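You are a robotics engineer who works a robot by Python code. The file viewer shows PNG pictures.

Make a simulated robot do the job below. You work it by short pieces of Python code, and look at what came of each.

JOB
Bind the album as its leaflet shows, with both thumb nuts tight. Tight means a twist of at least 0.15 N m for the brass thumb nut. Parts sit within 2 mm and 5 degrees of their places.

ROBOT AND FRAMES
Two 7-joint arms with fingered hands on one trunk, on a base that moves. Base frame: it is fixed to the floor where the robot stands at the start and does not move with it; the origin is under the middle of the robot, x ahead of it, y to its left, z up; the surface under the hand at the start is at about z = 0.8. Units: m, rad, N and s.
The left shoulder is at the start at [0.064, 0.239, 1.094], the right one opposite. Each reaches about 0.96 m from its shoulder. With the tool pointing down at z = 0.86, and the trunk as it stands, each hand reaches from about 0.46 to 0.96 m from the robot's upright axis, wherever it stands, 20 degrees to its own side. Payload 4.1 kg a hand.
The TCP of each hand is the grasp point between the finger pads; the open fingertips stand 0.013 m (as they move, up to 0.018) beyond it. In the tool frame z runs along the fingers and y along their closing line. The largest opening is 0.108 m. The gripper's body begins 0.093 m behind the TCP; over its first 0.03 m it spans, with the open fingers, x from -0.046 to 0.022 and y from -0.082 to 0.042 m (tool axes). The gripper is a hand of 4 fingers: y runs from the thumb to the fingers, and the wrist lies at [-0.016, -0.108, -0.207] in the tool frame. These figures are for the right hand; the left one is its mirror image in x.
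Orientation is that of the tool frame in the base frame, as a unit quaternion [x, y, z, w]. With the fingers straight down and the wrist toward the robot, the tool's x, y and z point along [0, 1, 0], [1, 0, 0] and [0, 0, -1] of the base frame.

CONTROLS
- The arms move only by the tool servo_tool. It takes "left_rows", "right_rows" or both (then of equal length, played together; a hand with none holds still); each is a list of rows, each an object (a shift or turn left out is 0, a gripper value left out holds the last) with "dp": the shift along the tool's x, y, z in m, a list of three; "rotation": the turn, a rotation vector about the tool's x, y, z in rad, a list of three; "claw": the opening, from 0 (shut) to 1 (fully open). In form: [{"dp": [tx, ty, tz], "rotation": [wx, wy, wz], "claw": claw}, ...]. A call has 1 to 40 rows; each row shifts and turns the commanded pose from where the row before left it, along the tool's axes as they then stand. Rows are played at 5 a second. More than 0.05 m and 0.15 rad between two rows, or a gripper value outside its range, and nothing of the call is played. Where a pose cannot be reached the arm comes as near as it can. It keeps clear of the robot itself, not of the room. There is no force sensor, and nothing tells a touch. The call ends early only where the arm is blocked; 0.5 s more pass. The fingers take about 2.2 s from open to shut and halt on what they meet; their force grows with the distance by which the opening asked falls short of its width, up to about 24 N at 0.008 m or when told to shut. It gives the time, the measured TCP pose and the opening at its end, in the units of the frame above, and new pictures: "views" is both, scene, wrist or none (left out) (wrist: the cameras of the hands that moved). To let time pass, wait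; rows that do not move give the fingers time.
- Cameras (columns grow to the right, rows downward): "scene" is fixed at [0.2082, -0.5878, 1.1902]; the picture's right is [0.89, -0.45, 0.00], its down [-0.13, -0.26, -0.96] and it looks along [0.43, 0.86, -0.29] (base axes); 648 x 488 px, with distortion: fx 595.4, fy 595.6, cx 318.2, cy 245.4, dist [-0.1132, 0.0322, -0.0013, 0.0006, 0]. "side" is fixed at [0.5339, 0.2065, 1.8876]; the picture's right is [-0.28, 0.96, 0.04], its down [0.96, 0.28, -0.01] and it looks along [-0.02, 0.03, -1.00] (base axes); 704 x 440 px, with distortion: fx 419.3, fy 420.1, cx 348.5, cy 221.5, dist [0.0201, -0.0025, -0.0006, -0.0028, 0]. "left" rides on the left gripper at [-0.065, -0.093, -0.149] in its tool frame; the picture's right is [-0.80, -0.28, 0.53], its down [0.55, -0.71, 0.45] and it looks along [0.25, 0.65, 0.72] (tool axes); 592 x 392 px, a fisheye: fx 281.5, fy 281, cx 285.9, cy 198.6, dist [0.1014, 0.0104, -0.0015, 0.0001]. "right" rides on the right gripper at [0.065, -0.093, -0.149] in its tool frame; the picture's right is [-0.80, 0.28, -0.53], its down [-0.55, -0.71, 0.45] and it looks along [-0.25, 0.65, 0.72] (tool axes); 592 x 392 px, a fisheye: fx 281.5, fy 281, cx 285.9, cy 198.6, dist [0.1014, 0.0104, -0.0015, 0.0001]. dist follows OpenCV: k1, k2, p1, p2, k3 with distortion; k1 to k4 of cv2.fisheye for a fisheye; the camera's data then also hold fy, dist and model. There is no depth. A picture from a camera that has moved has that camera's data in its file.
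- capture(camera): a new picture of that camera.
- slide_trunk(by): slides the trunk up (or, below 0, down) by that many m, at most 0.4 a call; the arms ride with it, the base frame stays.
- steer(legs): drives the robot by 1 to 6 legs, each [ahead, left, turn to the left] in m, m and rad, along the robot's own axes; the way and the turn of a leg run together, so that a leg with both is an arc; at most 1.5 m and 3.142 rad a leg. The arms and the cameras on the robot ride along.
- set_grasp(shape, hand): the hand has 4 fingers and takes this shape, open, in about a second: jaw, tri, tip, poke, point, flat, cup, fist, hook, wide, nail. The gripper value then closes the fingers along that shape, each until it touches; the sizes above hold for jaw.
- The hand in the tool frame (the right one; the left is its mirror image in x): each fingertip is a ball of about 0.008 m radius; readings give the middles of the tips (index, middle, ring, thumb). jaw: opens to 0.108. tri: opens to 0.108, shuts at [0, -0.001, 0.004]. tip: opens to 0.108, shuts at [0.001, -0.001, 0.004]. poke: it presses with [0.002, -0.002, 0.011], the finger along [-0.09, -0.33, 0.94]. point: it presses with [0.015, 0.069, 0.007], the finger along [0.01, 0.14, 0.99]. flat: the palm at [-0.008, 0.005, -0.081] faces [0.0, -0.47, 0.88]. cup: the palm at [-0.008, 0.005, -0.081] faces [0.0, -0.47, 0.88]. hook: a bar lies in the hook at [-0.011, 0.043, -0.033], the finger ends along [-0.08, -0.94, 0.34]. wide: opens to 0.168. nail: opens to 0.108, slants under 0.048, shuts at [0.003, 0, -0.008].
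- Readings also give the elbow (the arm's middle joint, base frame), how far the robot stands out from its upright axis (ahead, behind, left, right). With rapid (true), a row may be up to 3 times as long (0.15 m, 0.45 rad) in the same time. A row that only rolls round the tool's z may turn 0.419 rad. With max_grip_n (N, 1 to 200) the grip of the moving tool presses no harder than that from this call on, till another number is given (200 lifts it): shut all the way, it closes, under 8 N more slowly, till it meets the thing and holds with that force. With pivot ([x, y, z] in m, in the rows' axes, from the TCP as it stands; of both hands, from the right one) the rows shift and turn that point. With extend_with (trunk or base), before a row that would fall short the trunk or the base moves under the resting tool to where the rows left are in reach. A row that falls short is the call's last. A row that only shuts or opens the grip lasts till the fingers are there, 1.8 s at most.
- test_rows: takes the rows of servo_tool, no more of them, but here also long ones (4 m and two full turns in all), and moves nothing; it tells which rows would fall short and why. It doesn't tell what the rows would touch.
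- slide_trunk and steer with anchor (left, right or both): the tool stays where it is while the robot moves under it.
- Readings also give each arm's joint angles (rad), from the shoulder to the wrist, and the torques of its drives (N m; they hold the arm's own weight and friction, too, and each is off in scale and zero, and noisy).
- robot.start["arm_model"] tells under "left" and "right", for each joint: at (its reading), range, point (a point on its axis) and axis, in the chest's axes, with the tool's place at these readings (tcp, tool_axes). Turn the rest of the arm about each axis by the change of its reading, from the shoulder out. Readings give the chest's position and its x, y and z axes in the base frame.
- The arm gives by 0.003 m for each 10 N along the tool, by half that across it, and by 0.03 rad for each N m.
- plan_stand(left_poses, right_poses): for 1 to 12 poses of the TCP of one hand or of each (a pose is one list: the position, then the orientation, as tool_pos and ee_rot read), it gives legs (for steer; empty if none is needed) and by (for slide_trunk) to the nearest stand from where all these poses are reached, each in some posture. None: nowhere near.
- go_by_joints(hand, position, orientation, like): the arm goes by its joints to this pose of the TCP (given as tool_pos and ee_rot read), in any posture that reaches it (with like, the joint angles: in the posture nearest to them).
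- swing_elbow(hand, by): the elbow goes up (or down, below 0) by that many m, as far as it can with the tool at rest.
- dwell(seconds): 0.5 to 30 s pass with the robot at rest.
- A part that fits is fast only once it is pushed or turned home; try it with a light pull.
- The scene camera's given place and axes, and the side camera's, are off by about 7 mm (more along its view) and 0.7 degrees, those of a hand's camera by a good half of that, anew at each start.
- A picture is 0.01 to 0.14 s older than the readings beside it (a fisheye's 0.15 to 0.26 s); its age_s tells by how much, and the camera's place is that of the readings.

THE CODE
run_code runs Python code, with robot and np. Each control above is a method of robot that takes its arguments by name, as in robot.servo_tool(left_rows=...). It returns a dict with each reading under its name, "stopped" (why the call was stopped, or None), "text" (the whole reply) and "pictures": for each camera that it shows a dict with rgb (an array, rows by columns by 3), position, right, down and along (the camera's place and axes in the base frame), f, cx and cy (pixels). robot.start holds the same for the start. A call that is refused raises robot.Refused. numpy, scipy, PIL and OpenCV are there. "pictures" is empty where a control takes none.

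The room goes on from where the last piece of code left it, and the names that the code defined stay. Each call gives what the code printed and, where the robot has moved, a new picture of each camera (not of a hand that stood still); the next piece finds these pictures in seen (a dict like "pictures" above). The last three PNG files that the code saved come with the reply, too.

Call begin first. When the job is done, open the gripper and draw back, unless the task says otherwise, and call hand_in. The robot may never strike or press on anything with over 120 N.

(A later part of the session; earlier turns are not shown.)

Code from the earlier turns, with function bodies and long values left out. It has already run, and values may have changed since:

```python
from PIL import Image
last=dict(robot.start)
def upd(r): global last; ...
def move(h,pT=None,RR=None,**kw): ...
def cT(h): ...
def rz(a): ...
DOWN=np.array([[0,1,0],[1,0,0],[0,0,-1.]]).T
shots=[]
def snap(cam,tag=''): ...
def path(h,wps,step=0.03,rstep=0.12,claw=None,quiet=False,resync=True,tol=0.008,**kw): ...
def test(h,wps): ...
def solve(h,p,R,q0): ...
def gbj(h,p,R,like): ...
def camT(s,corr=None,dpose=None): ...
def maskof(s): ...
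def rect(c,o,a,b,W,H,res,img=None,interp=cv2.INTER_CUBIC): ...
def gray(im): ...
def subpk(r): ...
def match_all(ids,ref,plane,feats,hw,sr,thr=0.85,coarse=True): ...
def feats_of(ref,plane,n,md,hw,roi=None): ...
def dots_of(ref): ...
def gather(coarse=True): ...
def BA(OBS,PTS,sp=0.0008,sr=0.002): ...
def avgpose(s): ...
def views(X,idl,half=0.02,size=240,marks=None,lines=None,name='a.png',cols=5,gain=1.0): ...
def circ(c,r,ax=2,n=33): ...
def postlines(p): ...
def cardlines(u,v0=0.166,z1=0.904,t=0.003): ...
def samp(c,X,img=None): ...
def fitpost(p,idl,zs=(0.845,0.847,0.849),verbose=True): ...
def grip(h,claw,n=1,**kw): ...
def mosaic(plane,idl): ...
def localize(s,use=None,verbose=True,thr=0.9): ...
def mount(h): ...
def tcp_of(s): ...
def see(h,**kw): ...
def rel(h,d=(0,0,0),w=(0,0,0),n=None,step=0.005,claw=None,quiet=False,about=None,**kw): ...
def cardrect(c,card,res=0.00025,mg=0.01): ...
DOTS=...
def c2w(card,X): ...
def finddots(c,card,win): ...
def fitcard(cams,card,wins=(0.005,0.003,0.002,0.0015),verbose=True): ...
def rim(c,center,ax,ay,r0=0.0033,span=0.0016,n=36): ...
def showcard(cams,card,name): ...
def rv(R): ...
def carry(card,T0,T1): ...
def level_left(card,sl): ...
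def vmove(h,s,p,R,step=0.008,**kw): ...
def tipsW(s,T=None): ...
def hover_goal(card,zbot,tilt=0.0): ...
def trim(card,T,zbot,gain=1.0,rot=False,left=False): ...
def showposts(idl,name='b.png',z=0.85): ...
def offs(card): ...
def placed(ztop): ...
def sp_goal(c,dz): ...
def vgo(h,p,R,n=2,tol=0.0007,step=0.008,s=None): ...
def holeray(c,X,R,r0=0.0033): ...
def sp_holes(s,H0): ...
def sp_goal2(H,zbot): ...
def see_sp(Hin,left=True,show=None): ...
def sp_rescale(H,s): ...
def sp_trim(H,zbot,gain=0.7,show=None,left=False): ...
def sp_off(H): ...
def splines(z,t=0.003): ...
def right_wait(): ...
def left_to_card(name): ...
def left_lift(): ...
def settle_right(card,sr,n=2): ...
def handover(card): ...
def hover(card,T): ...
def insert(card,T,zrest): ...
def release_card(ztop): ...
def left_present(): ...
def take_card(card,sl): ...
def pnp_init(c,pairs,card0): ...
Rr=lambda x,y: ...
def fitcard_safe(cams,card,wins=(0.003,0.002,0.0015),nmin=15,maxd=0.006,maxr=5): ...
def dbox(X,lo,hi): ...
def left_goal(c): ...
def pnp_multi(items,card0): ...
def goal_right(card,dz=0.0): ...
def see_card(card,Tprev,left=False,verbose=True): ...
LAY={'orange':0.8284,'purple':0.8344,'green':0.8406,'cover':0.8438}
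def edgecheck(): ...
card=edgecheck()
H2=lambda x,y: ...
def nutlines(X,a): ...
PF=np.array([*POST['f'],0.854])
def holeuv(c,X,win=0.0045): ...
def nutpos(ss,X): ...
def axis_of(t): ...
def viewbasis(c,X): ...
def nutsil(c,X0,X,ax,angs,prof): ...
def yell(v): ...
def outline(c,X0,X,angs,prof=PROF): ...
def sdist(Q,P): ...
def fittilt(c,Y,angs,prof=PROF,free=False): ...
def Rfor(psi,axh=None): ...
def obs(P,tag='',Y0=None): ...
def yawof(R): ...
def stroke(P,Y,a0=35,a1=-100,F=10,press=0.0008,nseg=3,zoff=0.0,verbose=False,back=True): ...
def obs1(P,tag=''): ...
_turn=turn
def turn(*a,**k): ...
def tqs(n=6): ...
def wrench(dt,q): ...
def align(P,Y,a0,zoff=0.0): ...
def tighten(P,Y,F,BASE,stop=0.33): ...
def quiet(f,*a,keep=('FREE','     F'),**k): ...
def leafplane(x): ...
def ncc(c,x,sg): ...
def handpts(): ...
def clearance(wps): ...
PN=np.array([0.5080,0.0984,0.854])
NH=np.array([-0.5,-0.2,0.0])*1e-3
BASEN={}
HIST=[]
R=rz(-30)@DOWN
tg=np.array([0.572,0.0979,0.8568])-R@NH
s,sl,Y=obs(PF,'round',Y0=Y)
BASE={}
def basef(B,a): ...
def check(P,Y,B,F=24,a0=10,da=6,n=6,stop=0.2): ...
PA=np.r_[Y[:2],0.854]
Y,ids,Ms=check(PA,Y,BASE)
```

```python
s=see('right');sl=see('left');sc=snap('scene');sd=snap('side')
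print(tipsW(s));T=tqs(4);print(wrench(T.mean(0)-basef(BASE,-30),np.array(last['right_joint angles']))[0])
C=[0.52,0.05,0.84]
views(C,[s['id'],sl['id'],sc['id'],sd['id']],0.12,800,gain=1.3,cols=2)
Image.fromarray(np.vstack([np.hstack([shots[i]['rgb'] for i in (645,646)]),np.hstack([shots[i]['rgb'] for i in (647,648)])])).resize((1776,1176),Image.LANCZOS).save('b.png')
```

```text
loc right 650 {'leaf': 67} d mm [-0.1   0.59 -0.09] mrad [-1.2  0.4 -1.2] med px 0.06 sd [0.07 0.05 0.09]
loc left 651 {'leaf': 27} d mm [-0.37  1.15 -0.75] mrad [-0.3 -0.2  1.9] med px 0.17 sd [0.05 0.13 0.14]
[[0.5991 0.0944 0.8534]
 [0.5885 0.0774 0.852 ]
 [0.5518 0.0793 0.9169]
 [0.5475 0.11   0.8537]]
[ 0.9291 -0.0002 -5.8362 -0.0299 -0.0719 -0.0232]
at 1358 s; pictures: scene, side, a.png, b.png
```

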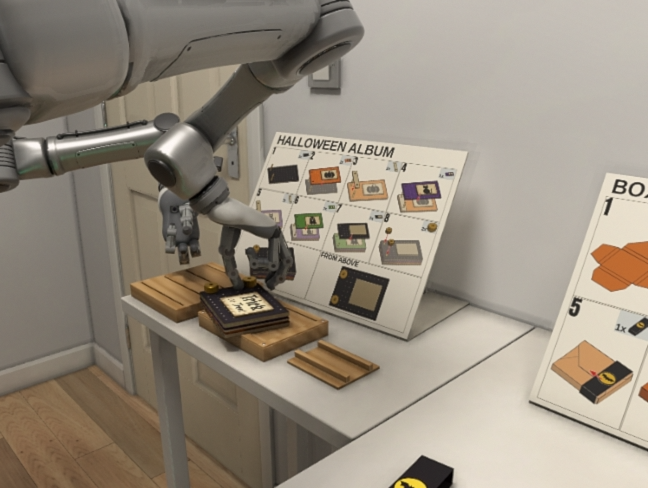

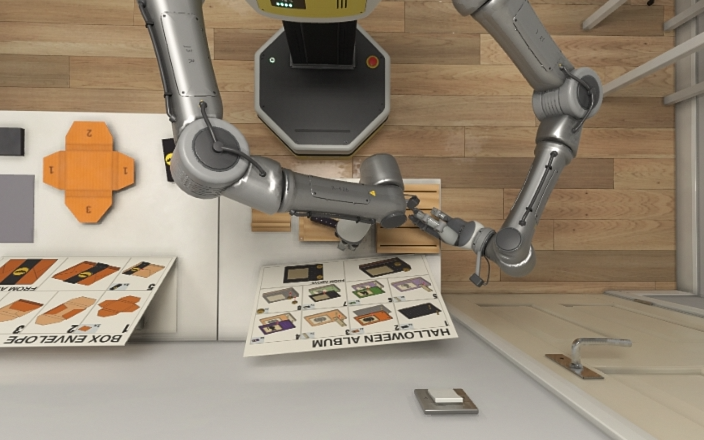

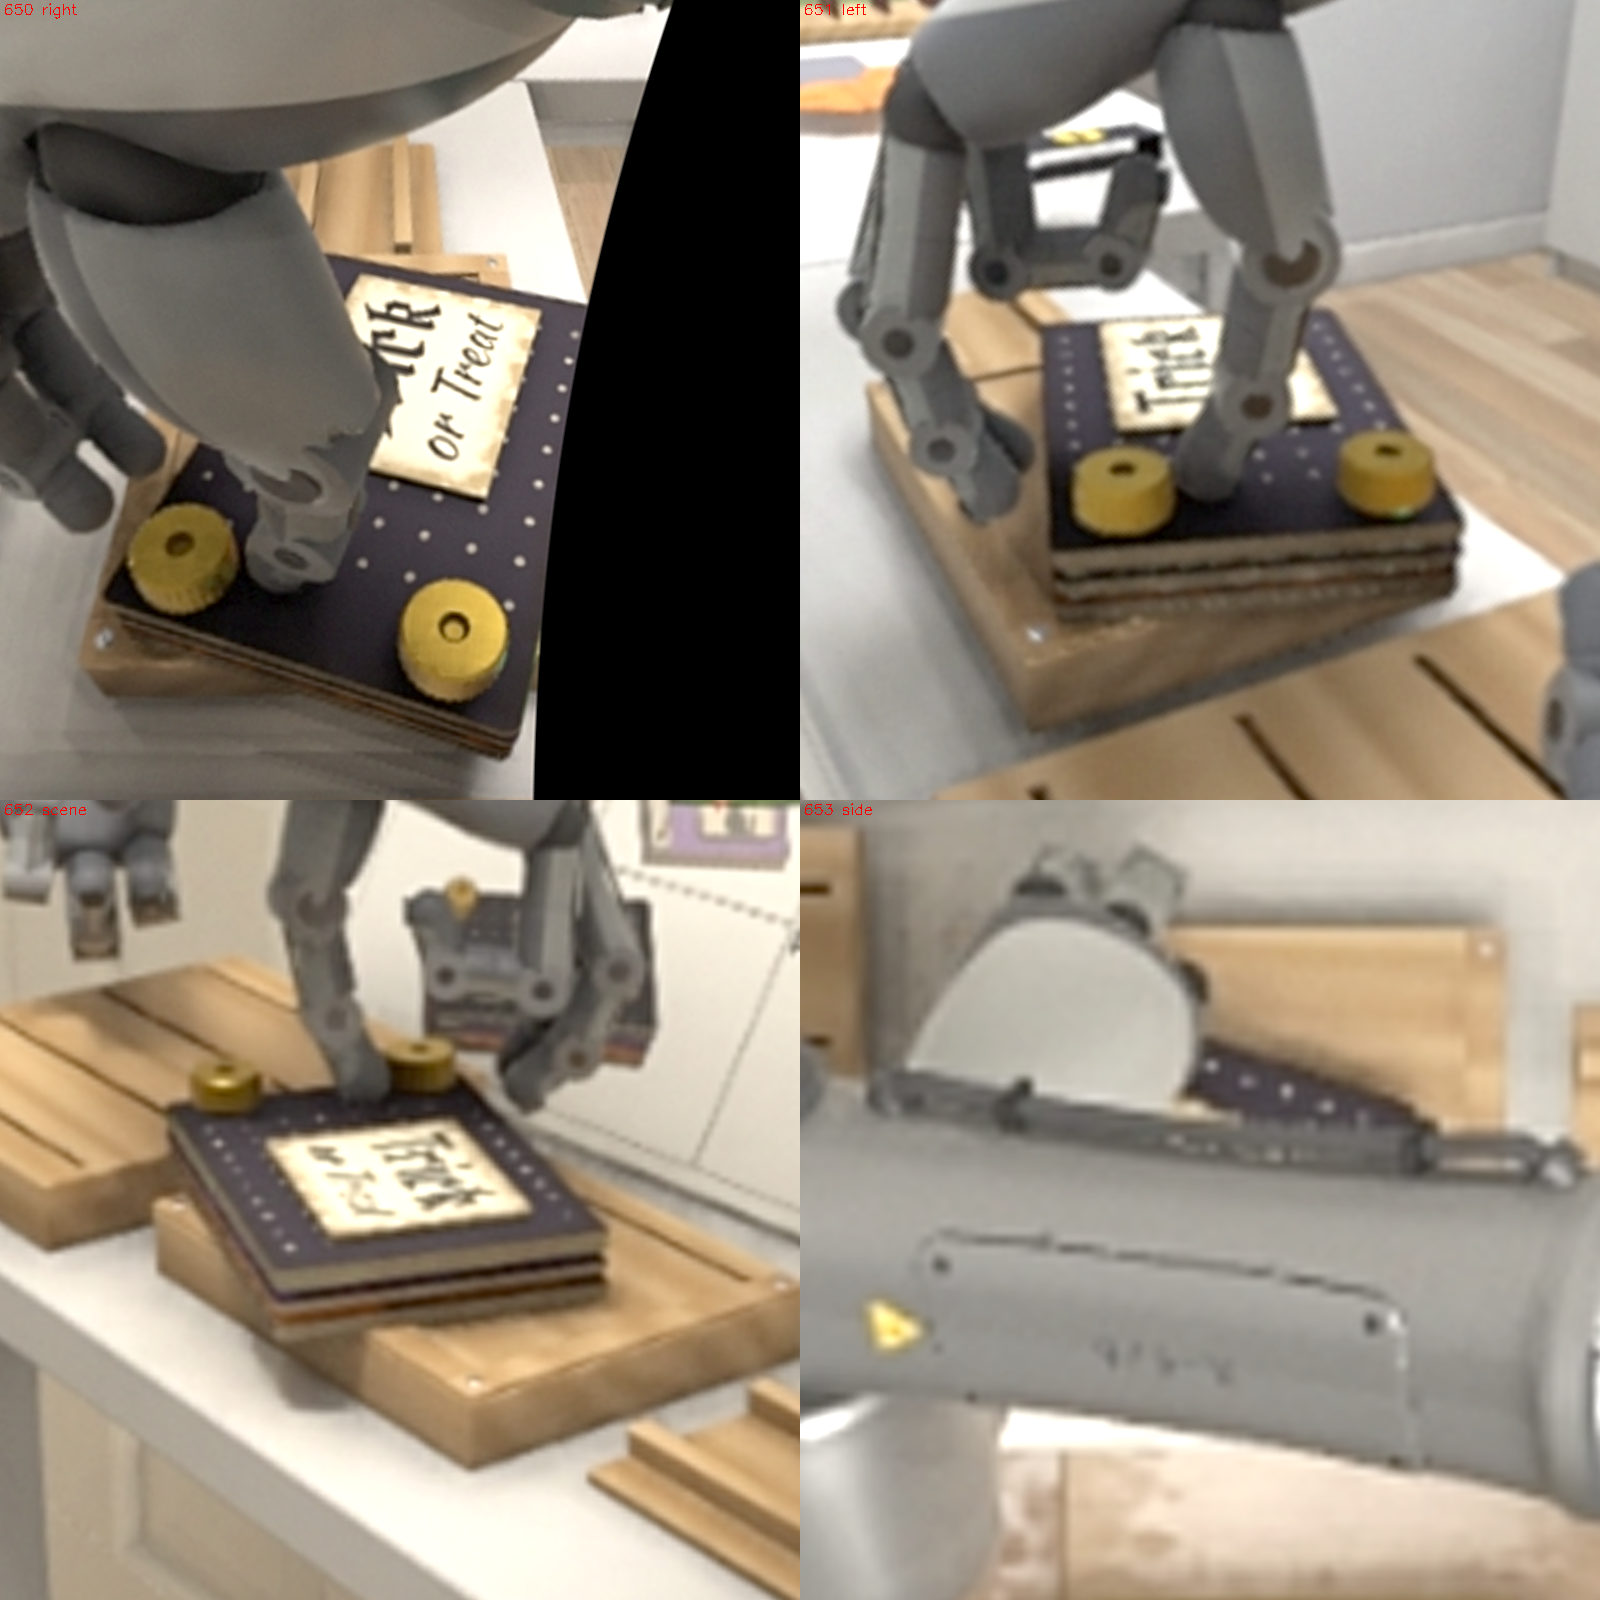

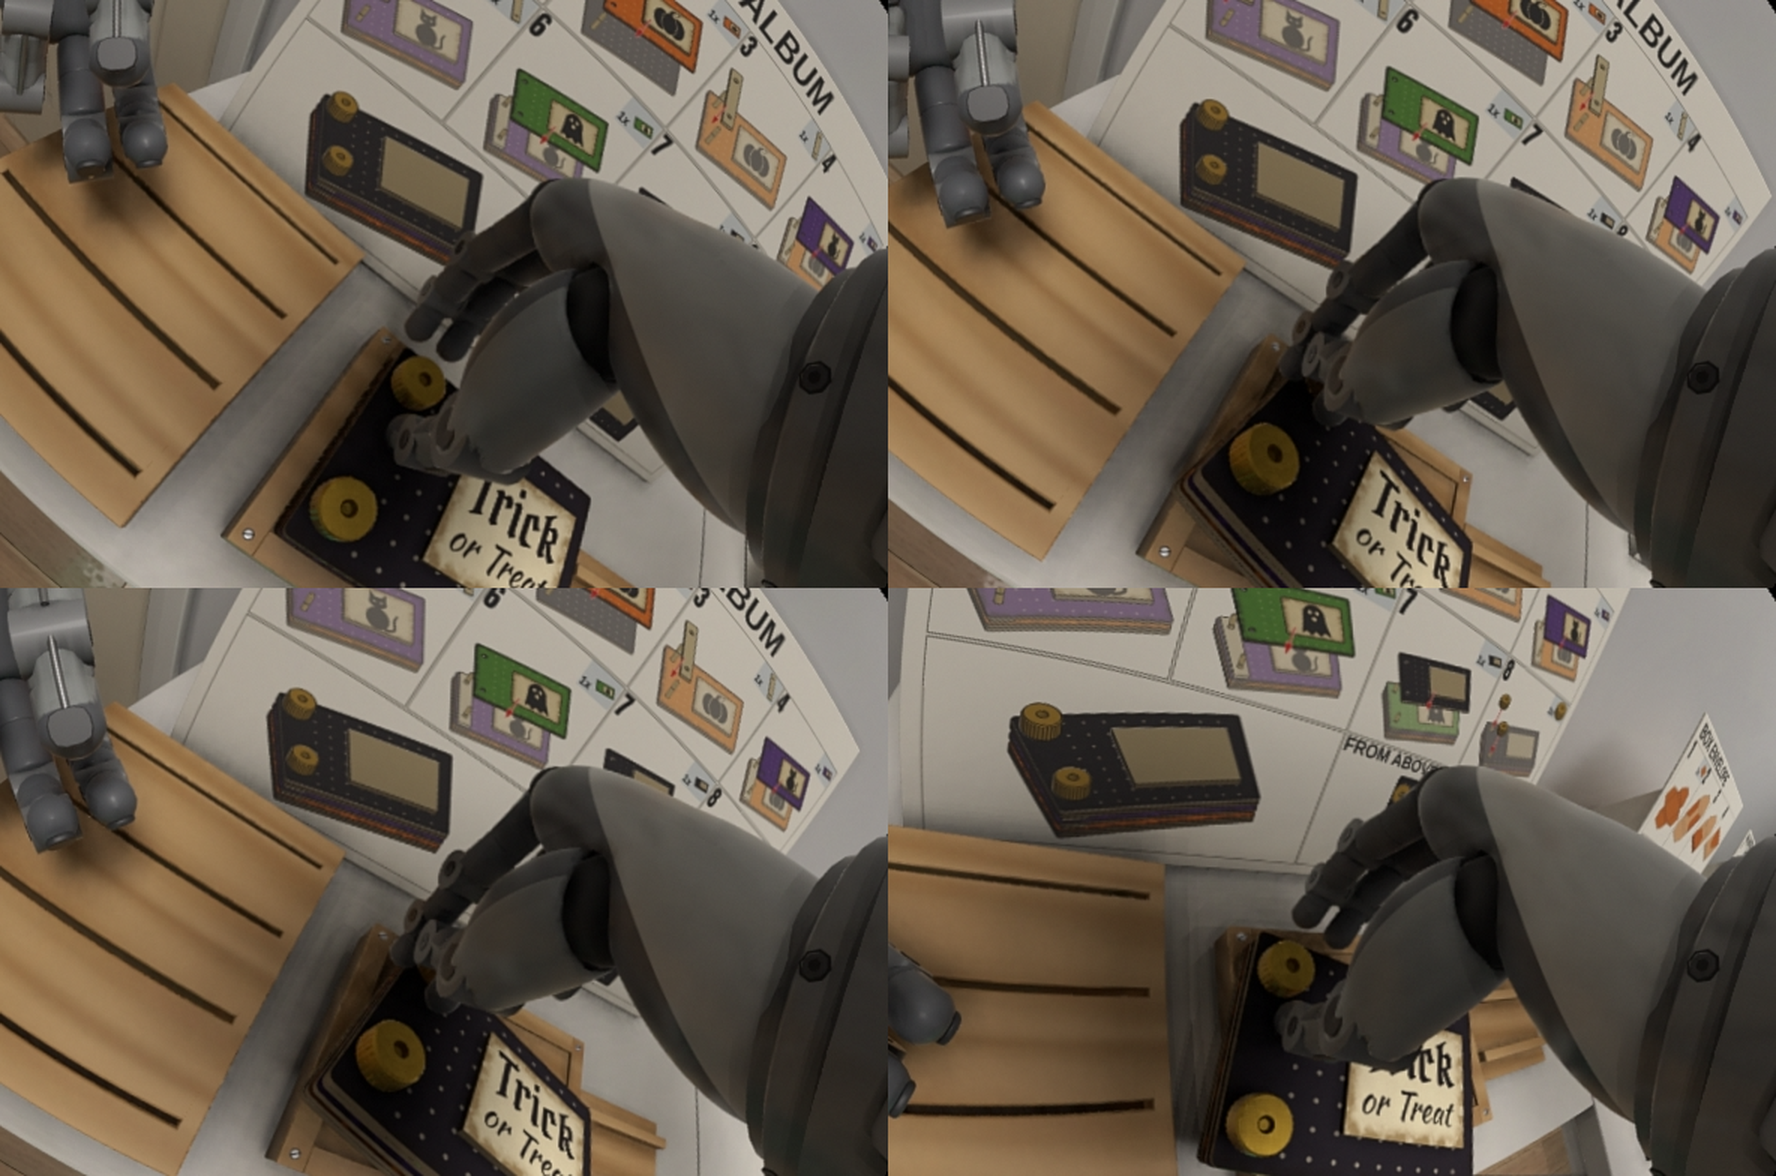

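```python
rel('right',[0,0,0.005],step=0.001,quiet=True);upd(robot.dwell(seconds=0.5))
sl=see('left');sc=snap('scene');T=tqs(2);print(wrench(T.mean(0)-basef(BASE,-30),np.array(last['right_joint angles']))[0])
views(C,[651,sl['id'],652,sc['id']],0.11,600,gain=1.2,cols=2)
print(card)
```

```text
loc left 654 {'leaf': 27} d mm [-0.43  1.22 -0.63] mrad [-0.9 -0.4  1. ] med px 0.14 sd [0.05 0.13 0.14]
[-0.1837  0.1105  0.3867 -0.0423  0.0018  0.0335]
(array([0.54  , 0.0402, 0.8435]), array([[ 1.    ,  0.0046, -0.0015],
       [-0.0046,  1.    , -0.0014],
       [ 0.0015,  0.0014,  1.    ]]))
at 1361 s; pictures: scene, right, side, a.png
```

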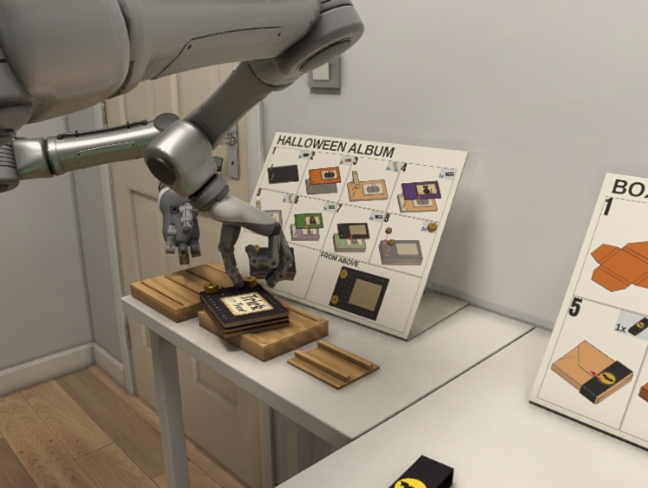

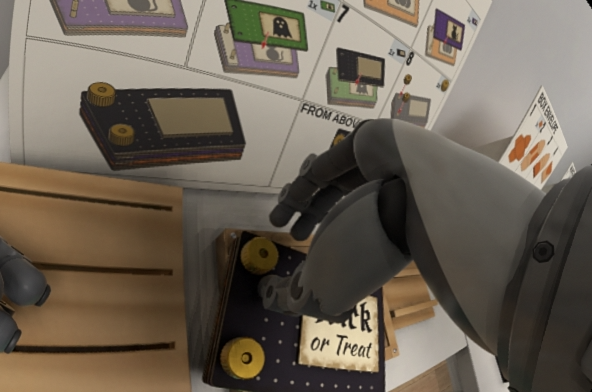

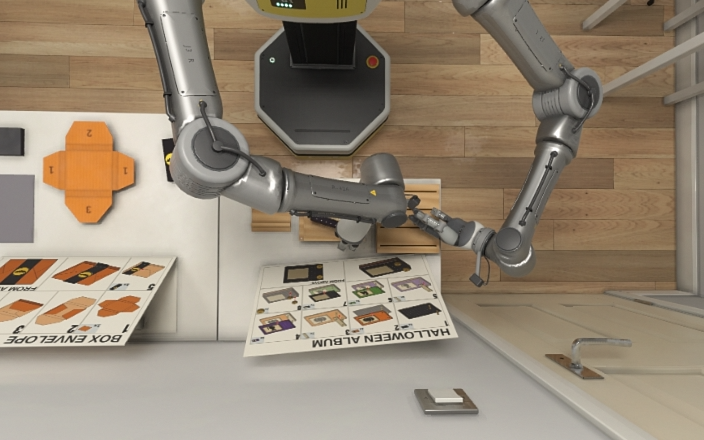

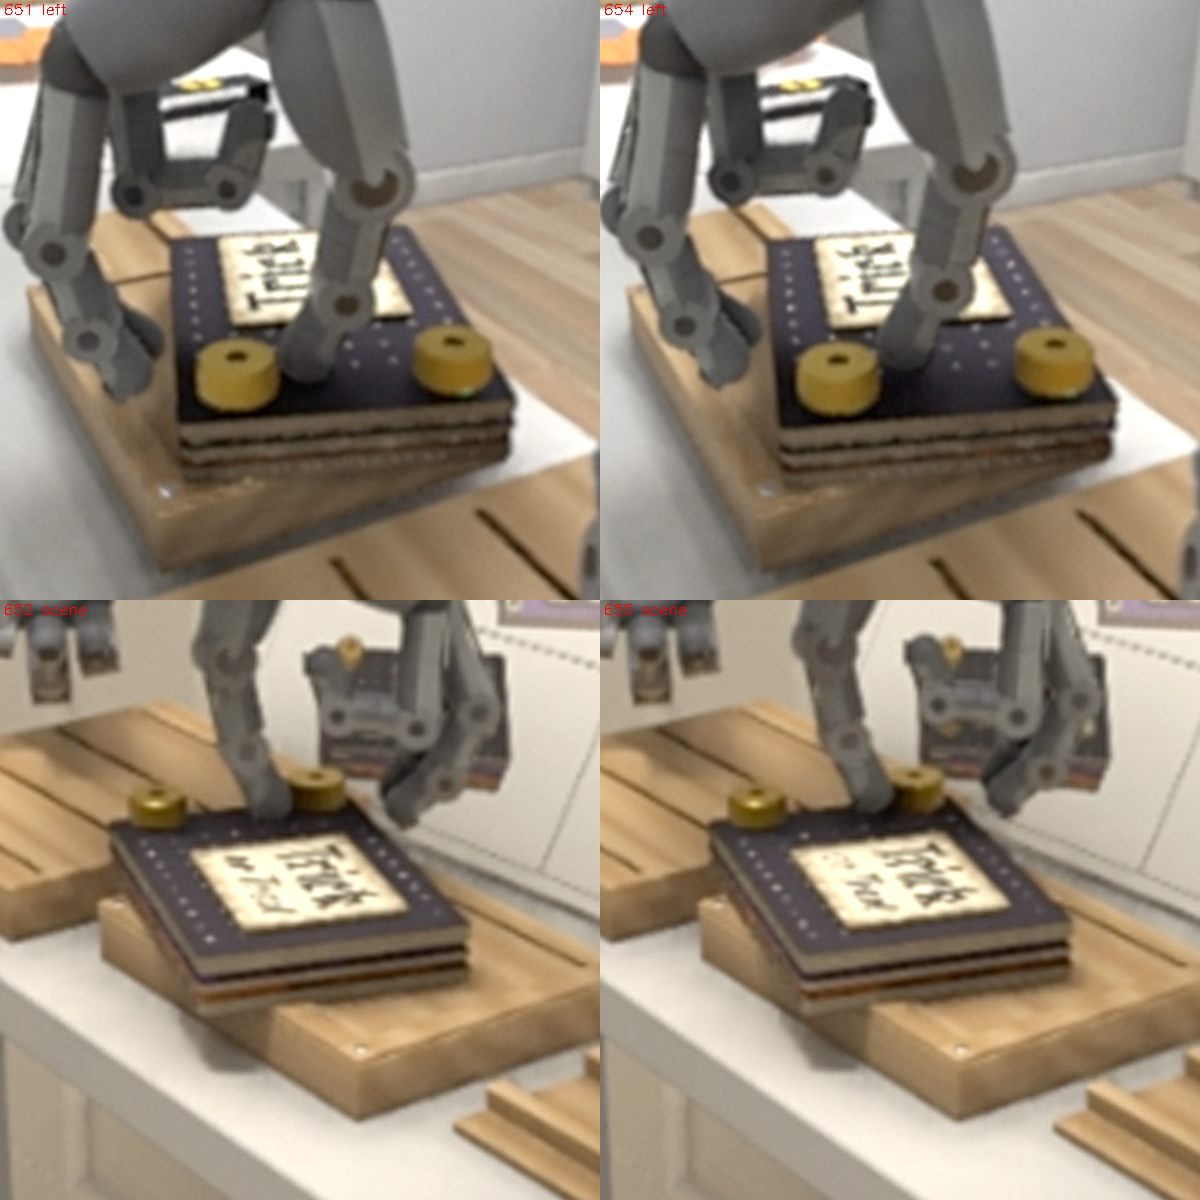

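```python
rel('right',[0,0,0.045],step=0.006,quiet=True)
W=[([0.55,0.02,0.92],rz(-5)@DOWN)];assert clearance(W)>0.015
path('right',W,step=0.012);upd(robot.dwell(seconds=0.5))
s=see('right');sl=see('left');sc=snap('scene');sd=snap('side')
im=[rect(camT(q),[0.62,0.16,0.8465],[0,-1,0],[-1,0,0],880,800,0.00025) for q in (s,sl)]
Image.fromarray(np.hstack(im)).save('a.png');print(LAY,DOTS.min(0),DOTS.max(0))
```

```text
clearance leaflet 0.057 wall 0.223
right t=1365.2 T [0.5503 0.0206 0.9206] err mm [0.3 0.6 0.6] deg [-0.09 -0.48 -0.3 ] open 0.0367 q [ 1.86  0.54 -1.77  1.87 -2.04  1.24 -1.18]
loc right 656 {'leaf': 85, 'scr': 2} d mm [0.24 0.1  0.16] mrad [-0.6 -0.2 -0.3] med px 0.05 sd [0.05 0.09 0.12]
loc left 657 {'leaf': 26} d mm [-0.31  1.36 -0.85] mrad [-1.   0.5  0.2] med px 0.17 sd [0.05 0.12 0.14]
{'orange': 0.8284, 'purple': 0.8344, 'green': 0.8406, 'cover': 0.8438} [-0.042 -0.054  0.   ] [0.042 0.042 0.   ]
at 1366 s; pictures: scene, right, side, a.png
```

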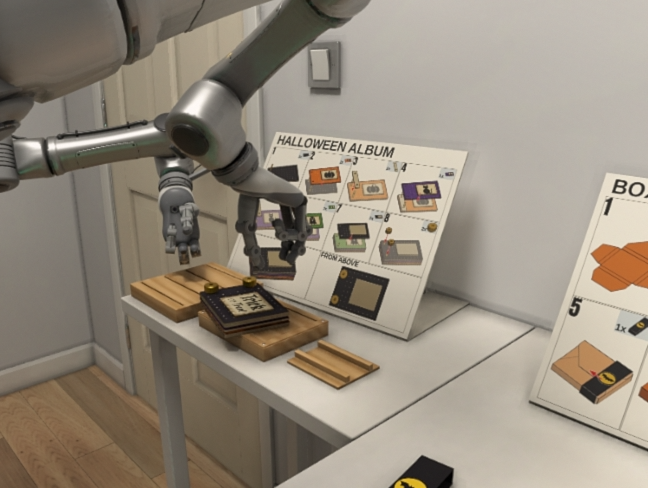

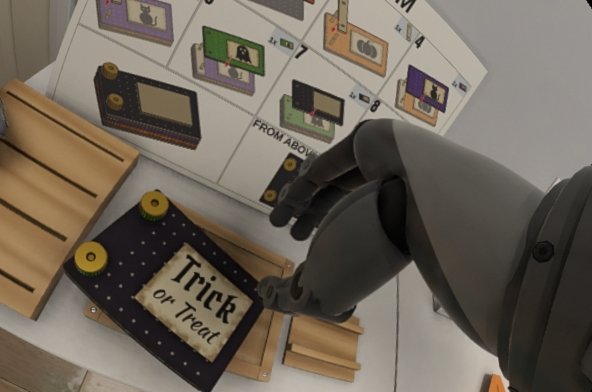

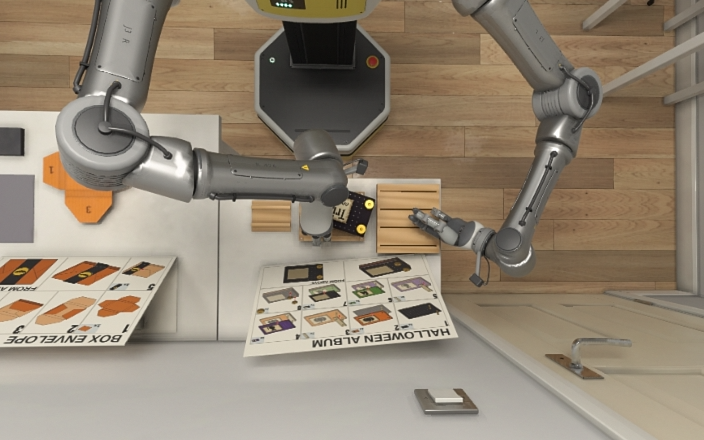

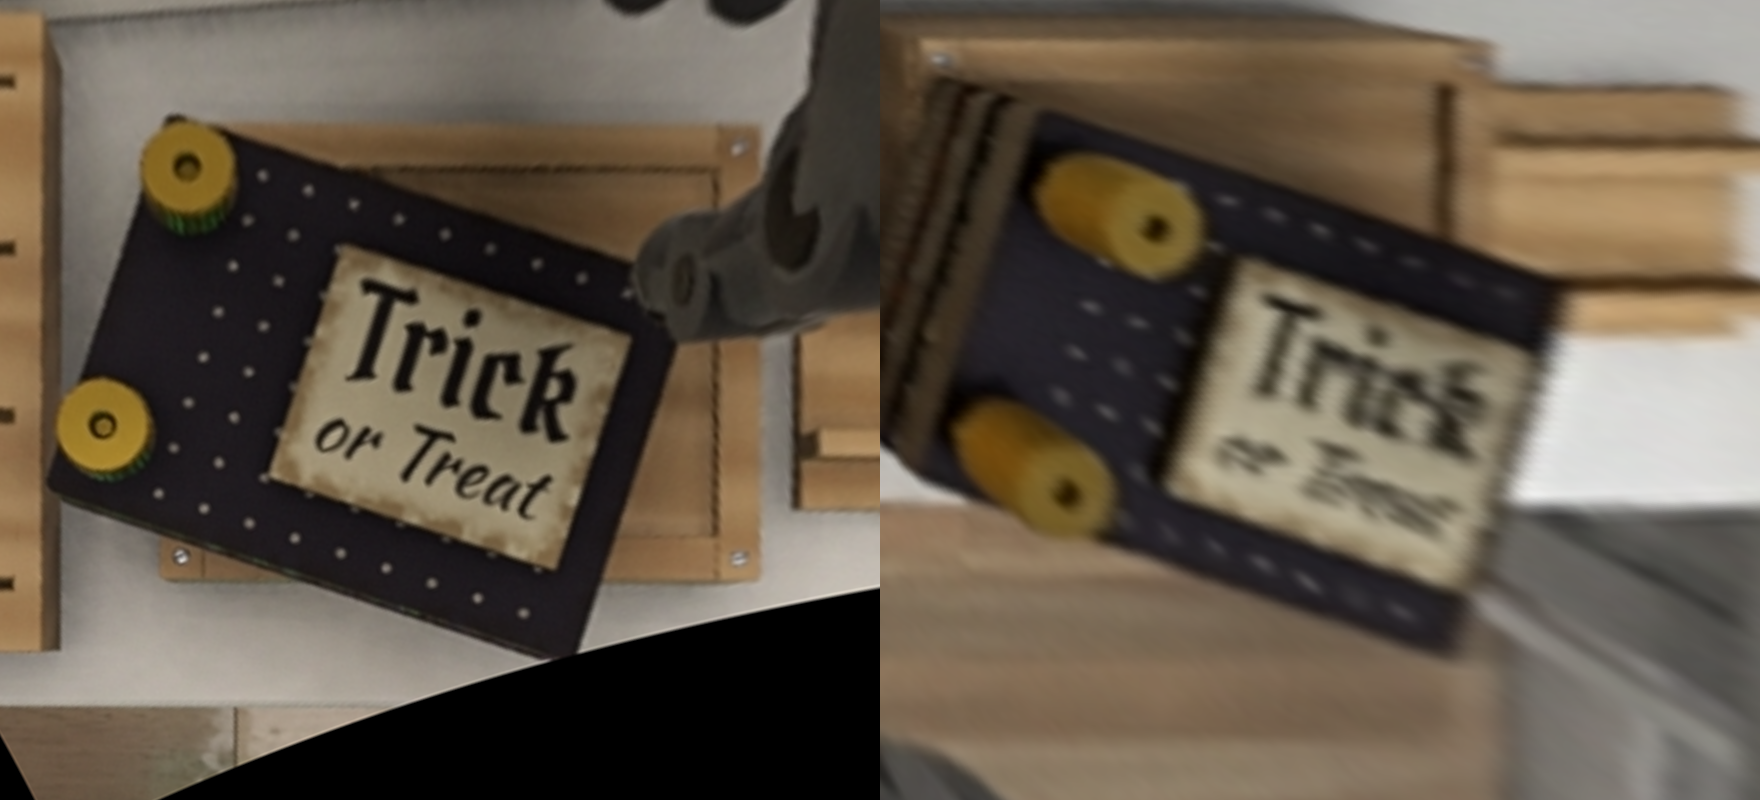

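```python
card0=card
card=fitcard([camT(s),camT(sl)],(np.array([0.523,0.067,0.8462]),rz(-18.2)),wins=(0.003,0.002,0.0015))
card=fitcard_safe([camT(s),camT(sl)],card,wins=(0.002,0.0015))
for sg in (1,-1): print(nutpos([s,sl],c2w(card,[0.032*sg,0.058,0.0135])[0]),c2w(card,[0.032*sg,0.058,0.0135]))
upd(robot.set_grasp(shape='jaw',hand='right'));print(last['right_opening'],last['right_fingertips'])
yw=np.degrees(np.arctan2(card[1][1,0],card[1][0,0]));RG=rz(yw)@DOWN
pg=c2w(card,[-0.0003,0.025,0])[0];pg[2]=0.8425;print(yw,pg)
W=[(pg+[0,0,0.04],RG),(pg,RG),([0.5394,0.065,0.84],DOWN)];clearance(W);print(test('right',W))
move('right',pg+[0,0,0.035],RG,step=0.01);upd(robot.dwell(seconds=0.5))
s=vgo('right',pg+[0,0,0.025],RG,n=2,tol=0.0008,step=0.004);sl=see('left');sc=snap('scene')
tw=tipsW(s);print(np.round((tw-card[0])@card[1]*1000,1))
views(card[0],[s['id'],sl['id'],sc['id']],0.11,600,gain=1.2,marks=tw,lines=[c2w(card,[[.05,.07,0],[.05,-.07,0],[-.05,-.07,0],[-.05,.07,0],[.05,.07,0]])])
```

```text
card [0.5237 0.0675 0.8458] rot deg [ -0.5   -0.03 -18.15] n [30, 18] med px 0.12 sd [0.03 0.02 0.08]
(array([0.5718, 0.1123, 0.8595]), [0.1, 0.1]) [[0.5722 0.1128 0.8589]]
(array([0.511 , 0.1323, 0.8593]), [0.0, 0.0]) [[0.5114 0.1327 0.8588]]
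0.1038 [[0.0088, 0.0615, 0.004], [-0.009, 0.0605, 0.0035], [-0.028, 0.0529, 0.0013], [-0.0064, -0.0596, 0.0021]]
-18.14360762576248 [0.5312 0.0914 0.8425]
clearance leaflet 0.040 wall 0.226
every row is in reach
right fingertips at the last pose, as now bent (base frame): [[0.553, 0.241, 0.836], [0.558, 0.223, 0.836], [0.556, 0.203, 0.838], [0.442, 0.191, 0.838]]
right t=1368.9 T [0.5298 0.0897 0.8768] err mm [-1.4 -1.7 -0.7] deg [-0.06  0.36  0.18] open 0.1042 q [ 1.8   0.27 -1.74  1.66 -1.97  1.4  -0.97]
vgo off mm [-0.04  0.46  0.49] deg [-0.07 -0.31  0.24]
loc left 662 {'leaf': 27} d mm [-0.38  1.16 -0.6 ] mrad [-0.7 -0.3  1. ] med px 0.16 sd [0.05 0.13 0.14]
[[ 61.6  34.2  19.4]
 [ 60.3  16.9  19.2]
 [ 61.9  -1.3  22.7]
 [-61.1  18.2  20.7]]
at 1371 s; pictures: scene, right, side, a.png
```

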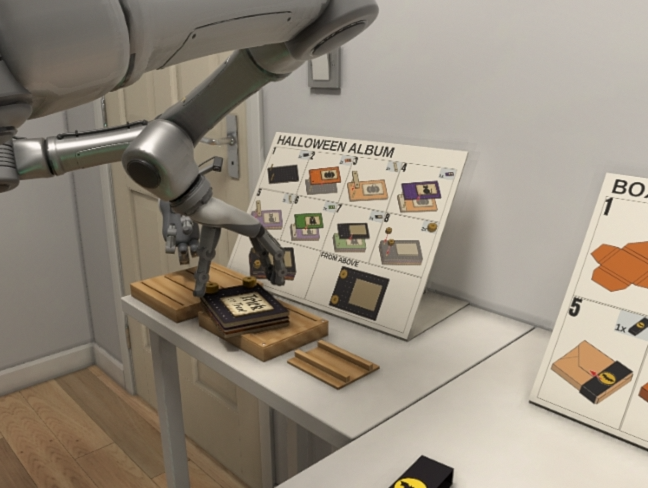

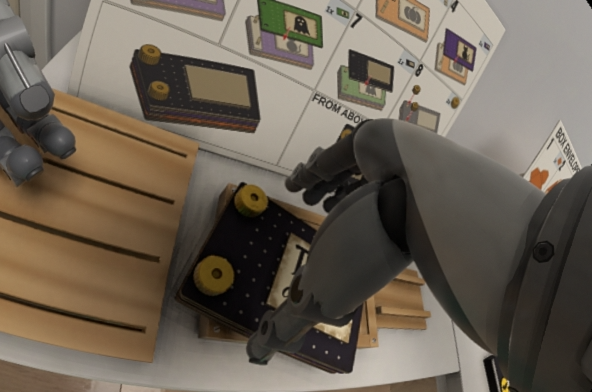

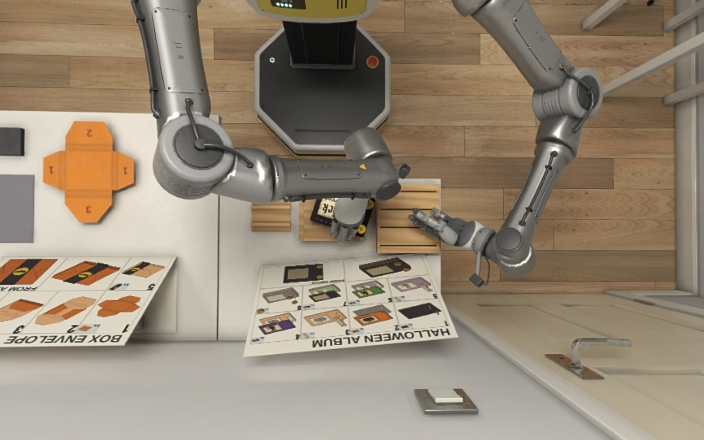

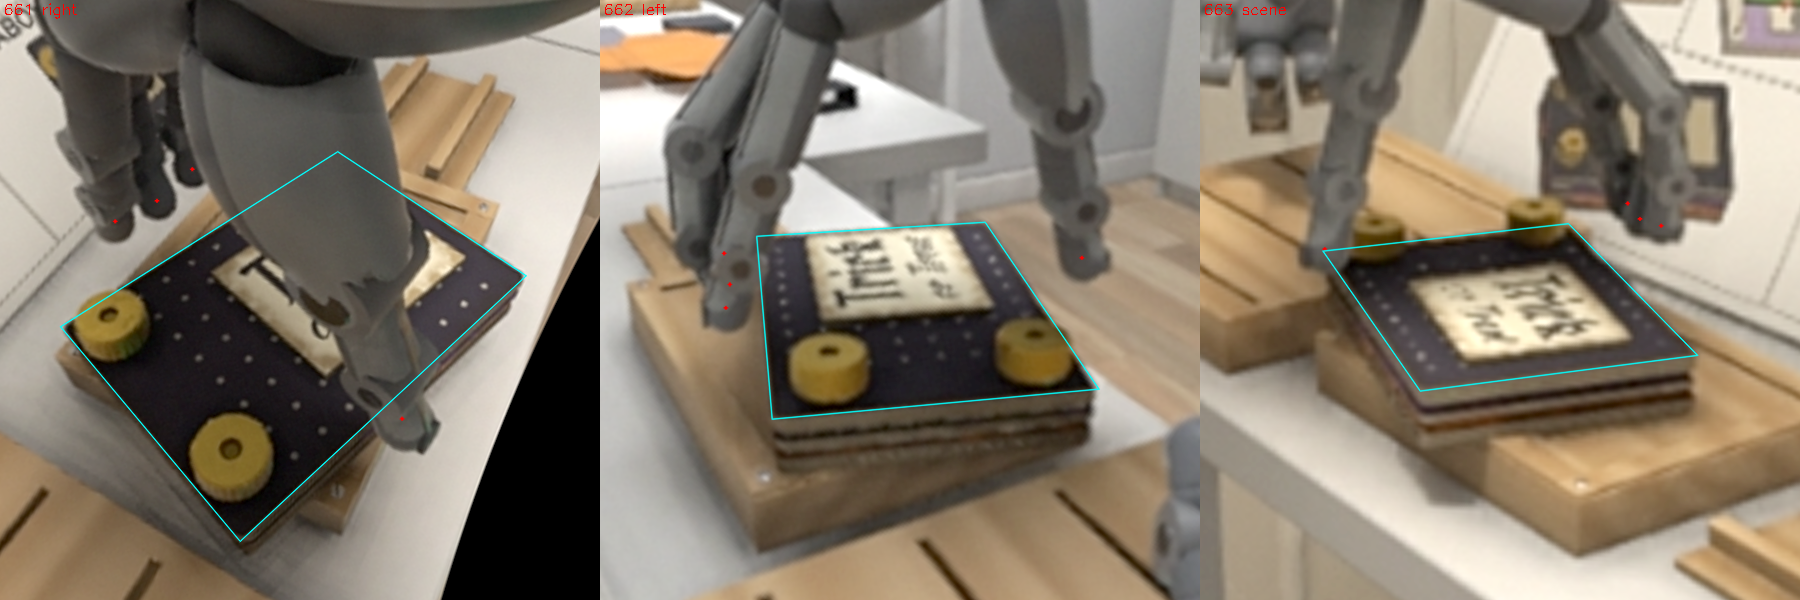

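```python
for dz in (0.011,0.0):
    vmove('right',s,pg+[0,0,dz],RG,step=0.002,quiet=True);upd(robot.dwell(seconds=0.5))
    s=see('right',verbose=False);sl=see('left',verbose=False);c2=fitcard_safe([camT(s),camT(sl)],card,wins=(0.002,0.0015))
    print(np.round((c2[0]-card[0])*1000,1),np.round(rv(c2[1]@card[1].T),2),np.round((tipsW(s)-card[0])@card[1]*1000,1).tolist())
    assert np.linalg.norm(c2[0]-card[0])<0.001
sc=snap('scene')
views(card[0],[s['id'],sl['id'],sc['id']],0.11,600,gain=1.2,marks=tipsW(s))
```

```text
[ 0. -0.  0.] [-0.08  0.13 -0.02] [[61.1, 33.5, 5.1], [59.7, 16.2, 4.9], [61.1, -2.0, 8.3], [-61.7, 18.6, 7.5]]
[-0.1  0.1  0.2] [-0.06  0.23 -0.04] [[61.5, 33.7, -7.1], [60.1, 16.4, -7.3], [61.6, -1.9, -3.8], [-61.3, 18.2, -4.9]]
at 1375 s; pictures: scene, right, side, a.png
```

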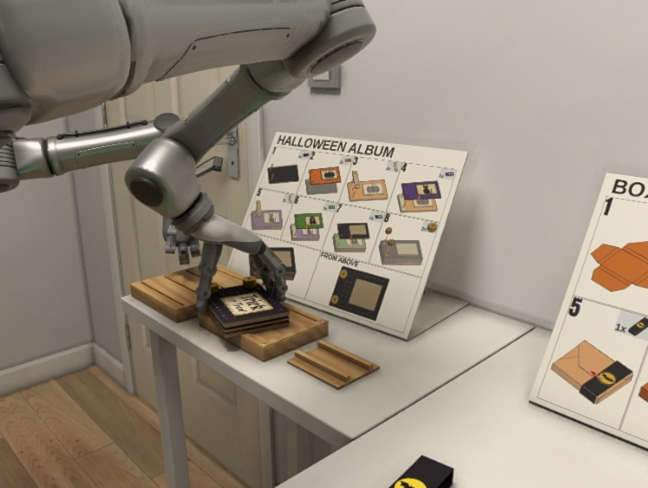

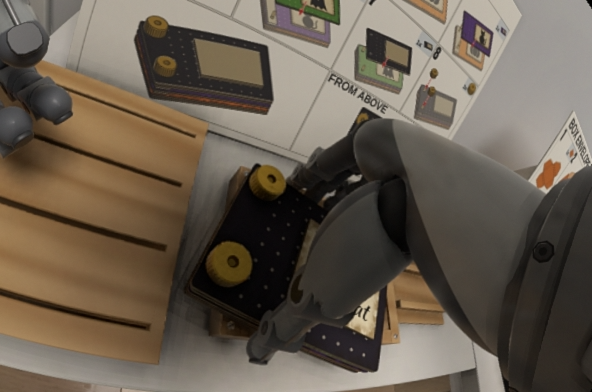

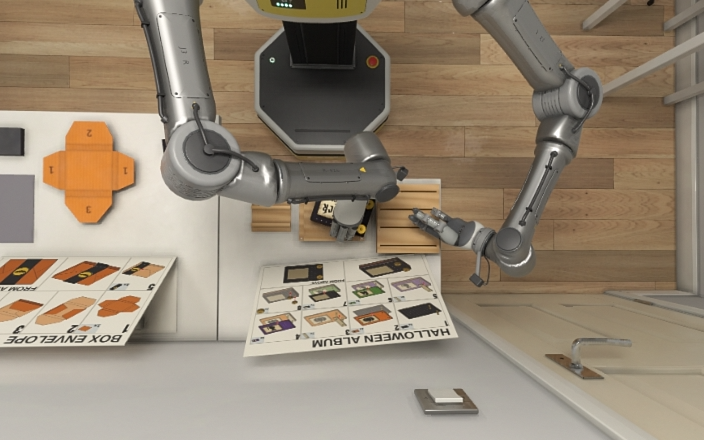

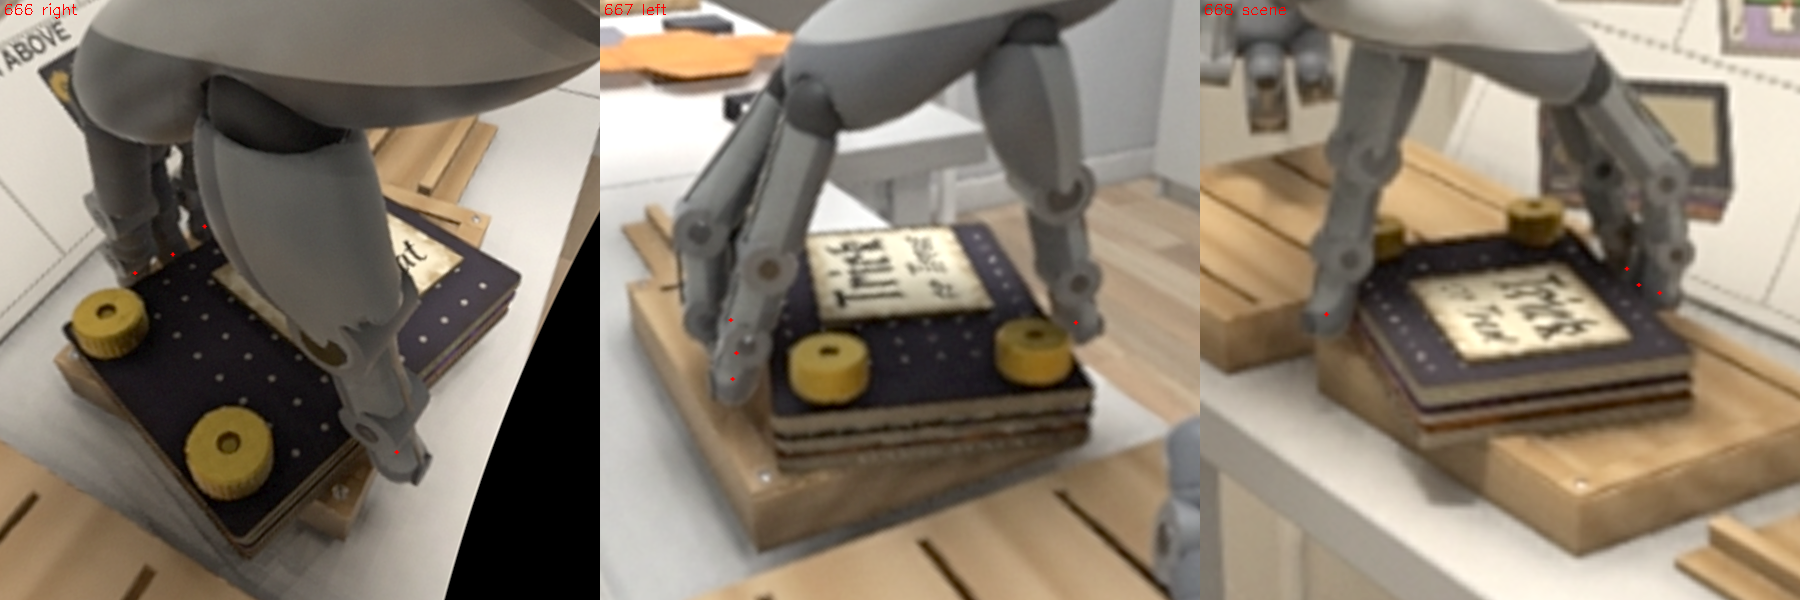

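```python
def cobs(tag='',guess=None):
    global card,s,sl
    s=see('right',verbose=False);sl=see('left',verbose=False)
    card=fitcard_safe([camT(s),camT(sl)],guess or card,wins=(0.003,0.002,0.0015),nmin=12)
    p,R=tcp_of(s);cz=c2w(card,[[.05,.07,0],[.05,-.07,0],[-.05,-.07,0],[-.05,.07,0]])[:,2]
    print(tag,s['id'],'card',np.round(card[0]*1000,1),'rot',np.round(rv(card[1]),2),'corner z FL FR NR NL',np.round(cz*1000,1),'in hand',np.round(R.T@(card[0]-p)*1000,1),'open',last['right_opening'],'tq',np.round(last['right_joint torques'],1))
    return (R.T@(card[0]-p),R.T@card[1])
rel('right',[0,0,-0.0015],n=2,quiet=True)
grip('right',0,2,max_grip_n=5);upd(robot.dwell(seconds=0.5));cobs('5N')
grip('right',0,2,max_grip_n=8);upd(robot.dwell(seconds=0.5));INH=cobs('8N')
rel('right',[0,0,0.003],n=4,quiet=True);upd(robot.dwell(seconds=0.5));INH=cobs('lift')
sc=snap('scene');views(card[0],[s['id'],sl['id'],sc['id']],0.11,600,gain=1.2)
```

```text
right open 0.0951 tips [[8.8, 56.7, 3.8], [-9.1, 56.4, 4.5], [-26.7, 57.6, -0.7], [-7.5, -57.6, 1.5]]
5N 669 card [524.3  67.5 847. ] rot [ -1.19   0.12 -17.91] corner z FL FR NR NL [845.6 848.5 848.4 845.5] in hand [-24.5   0.3  -7.2] open 0.0951 tq [25.3  9.6  8.3 -2.1  0.   0.8  0.2]
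right open 0.0946 tips [[9.5, 55.8, 4.5], [-9.1, 56.4, 4.5], [-26.7, 57.6, -0.7], [-7.5, -57.6, 1.5]]
8N 671 card [524.7  67.2 846.6] rot [ -0.85  -0.   -17.61] corner z FL FR NR NL [845.7 847.7 847.5 845.4] in hand [-24.6   0.8  -6.5] open 0.0949 tq [24.9  9.2  8.2 -3.  -0.   0.7  0.2]
lift 673 card [525.   68.3 849.4] rot [ -1.15  -0.07 -17.36] corner z FL FR NR NL [848.3 851.  850.6 847.9] in hand [-24.5   0.9  -6. ] open 0.095 tq [24.8  9.8  8.3 -2.3  0.   0.7  0.2]
at 1382 s; pictures: scene, right, side, a.png
```

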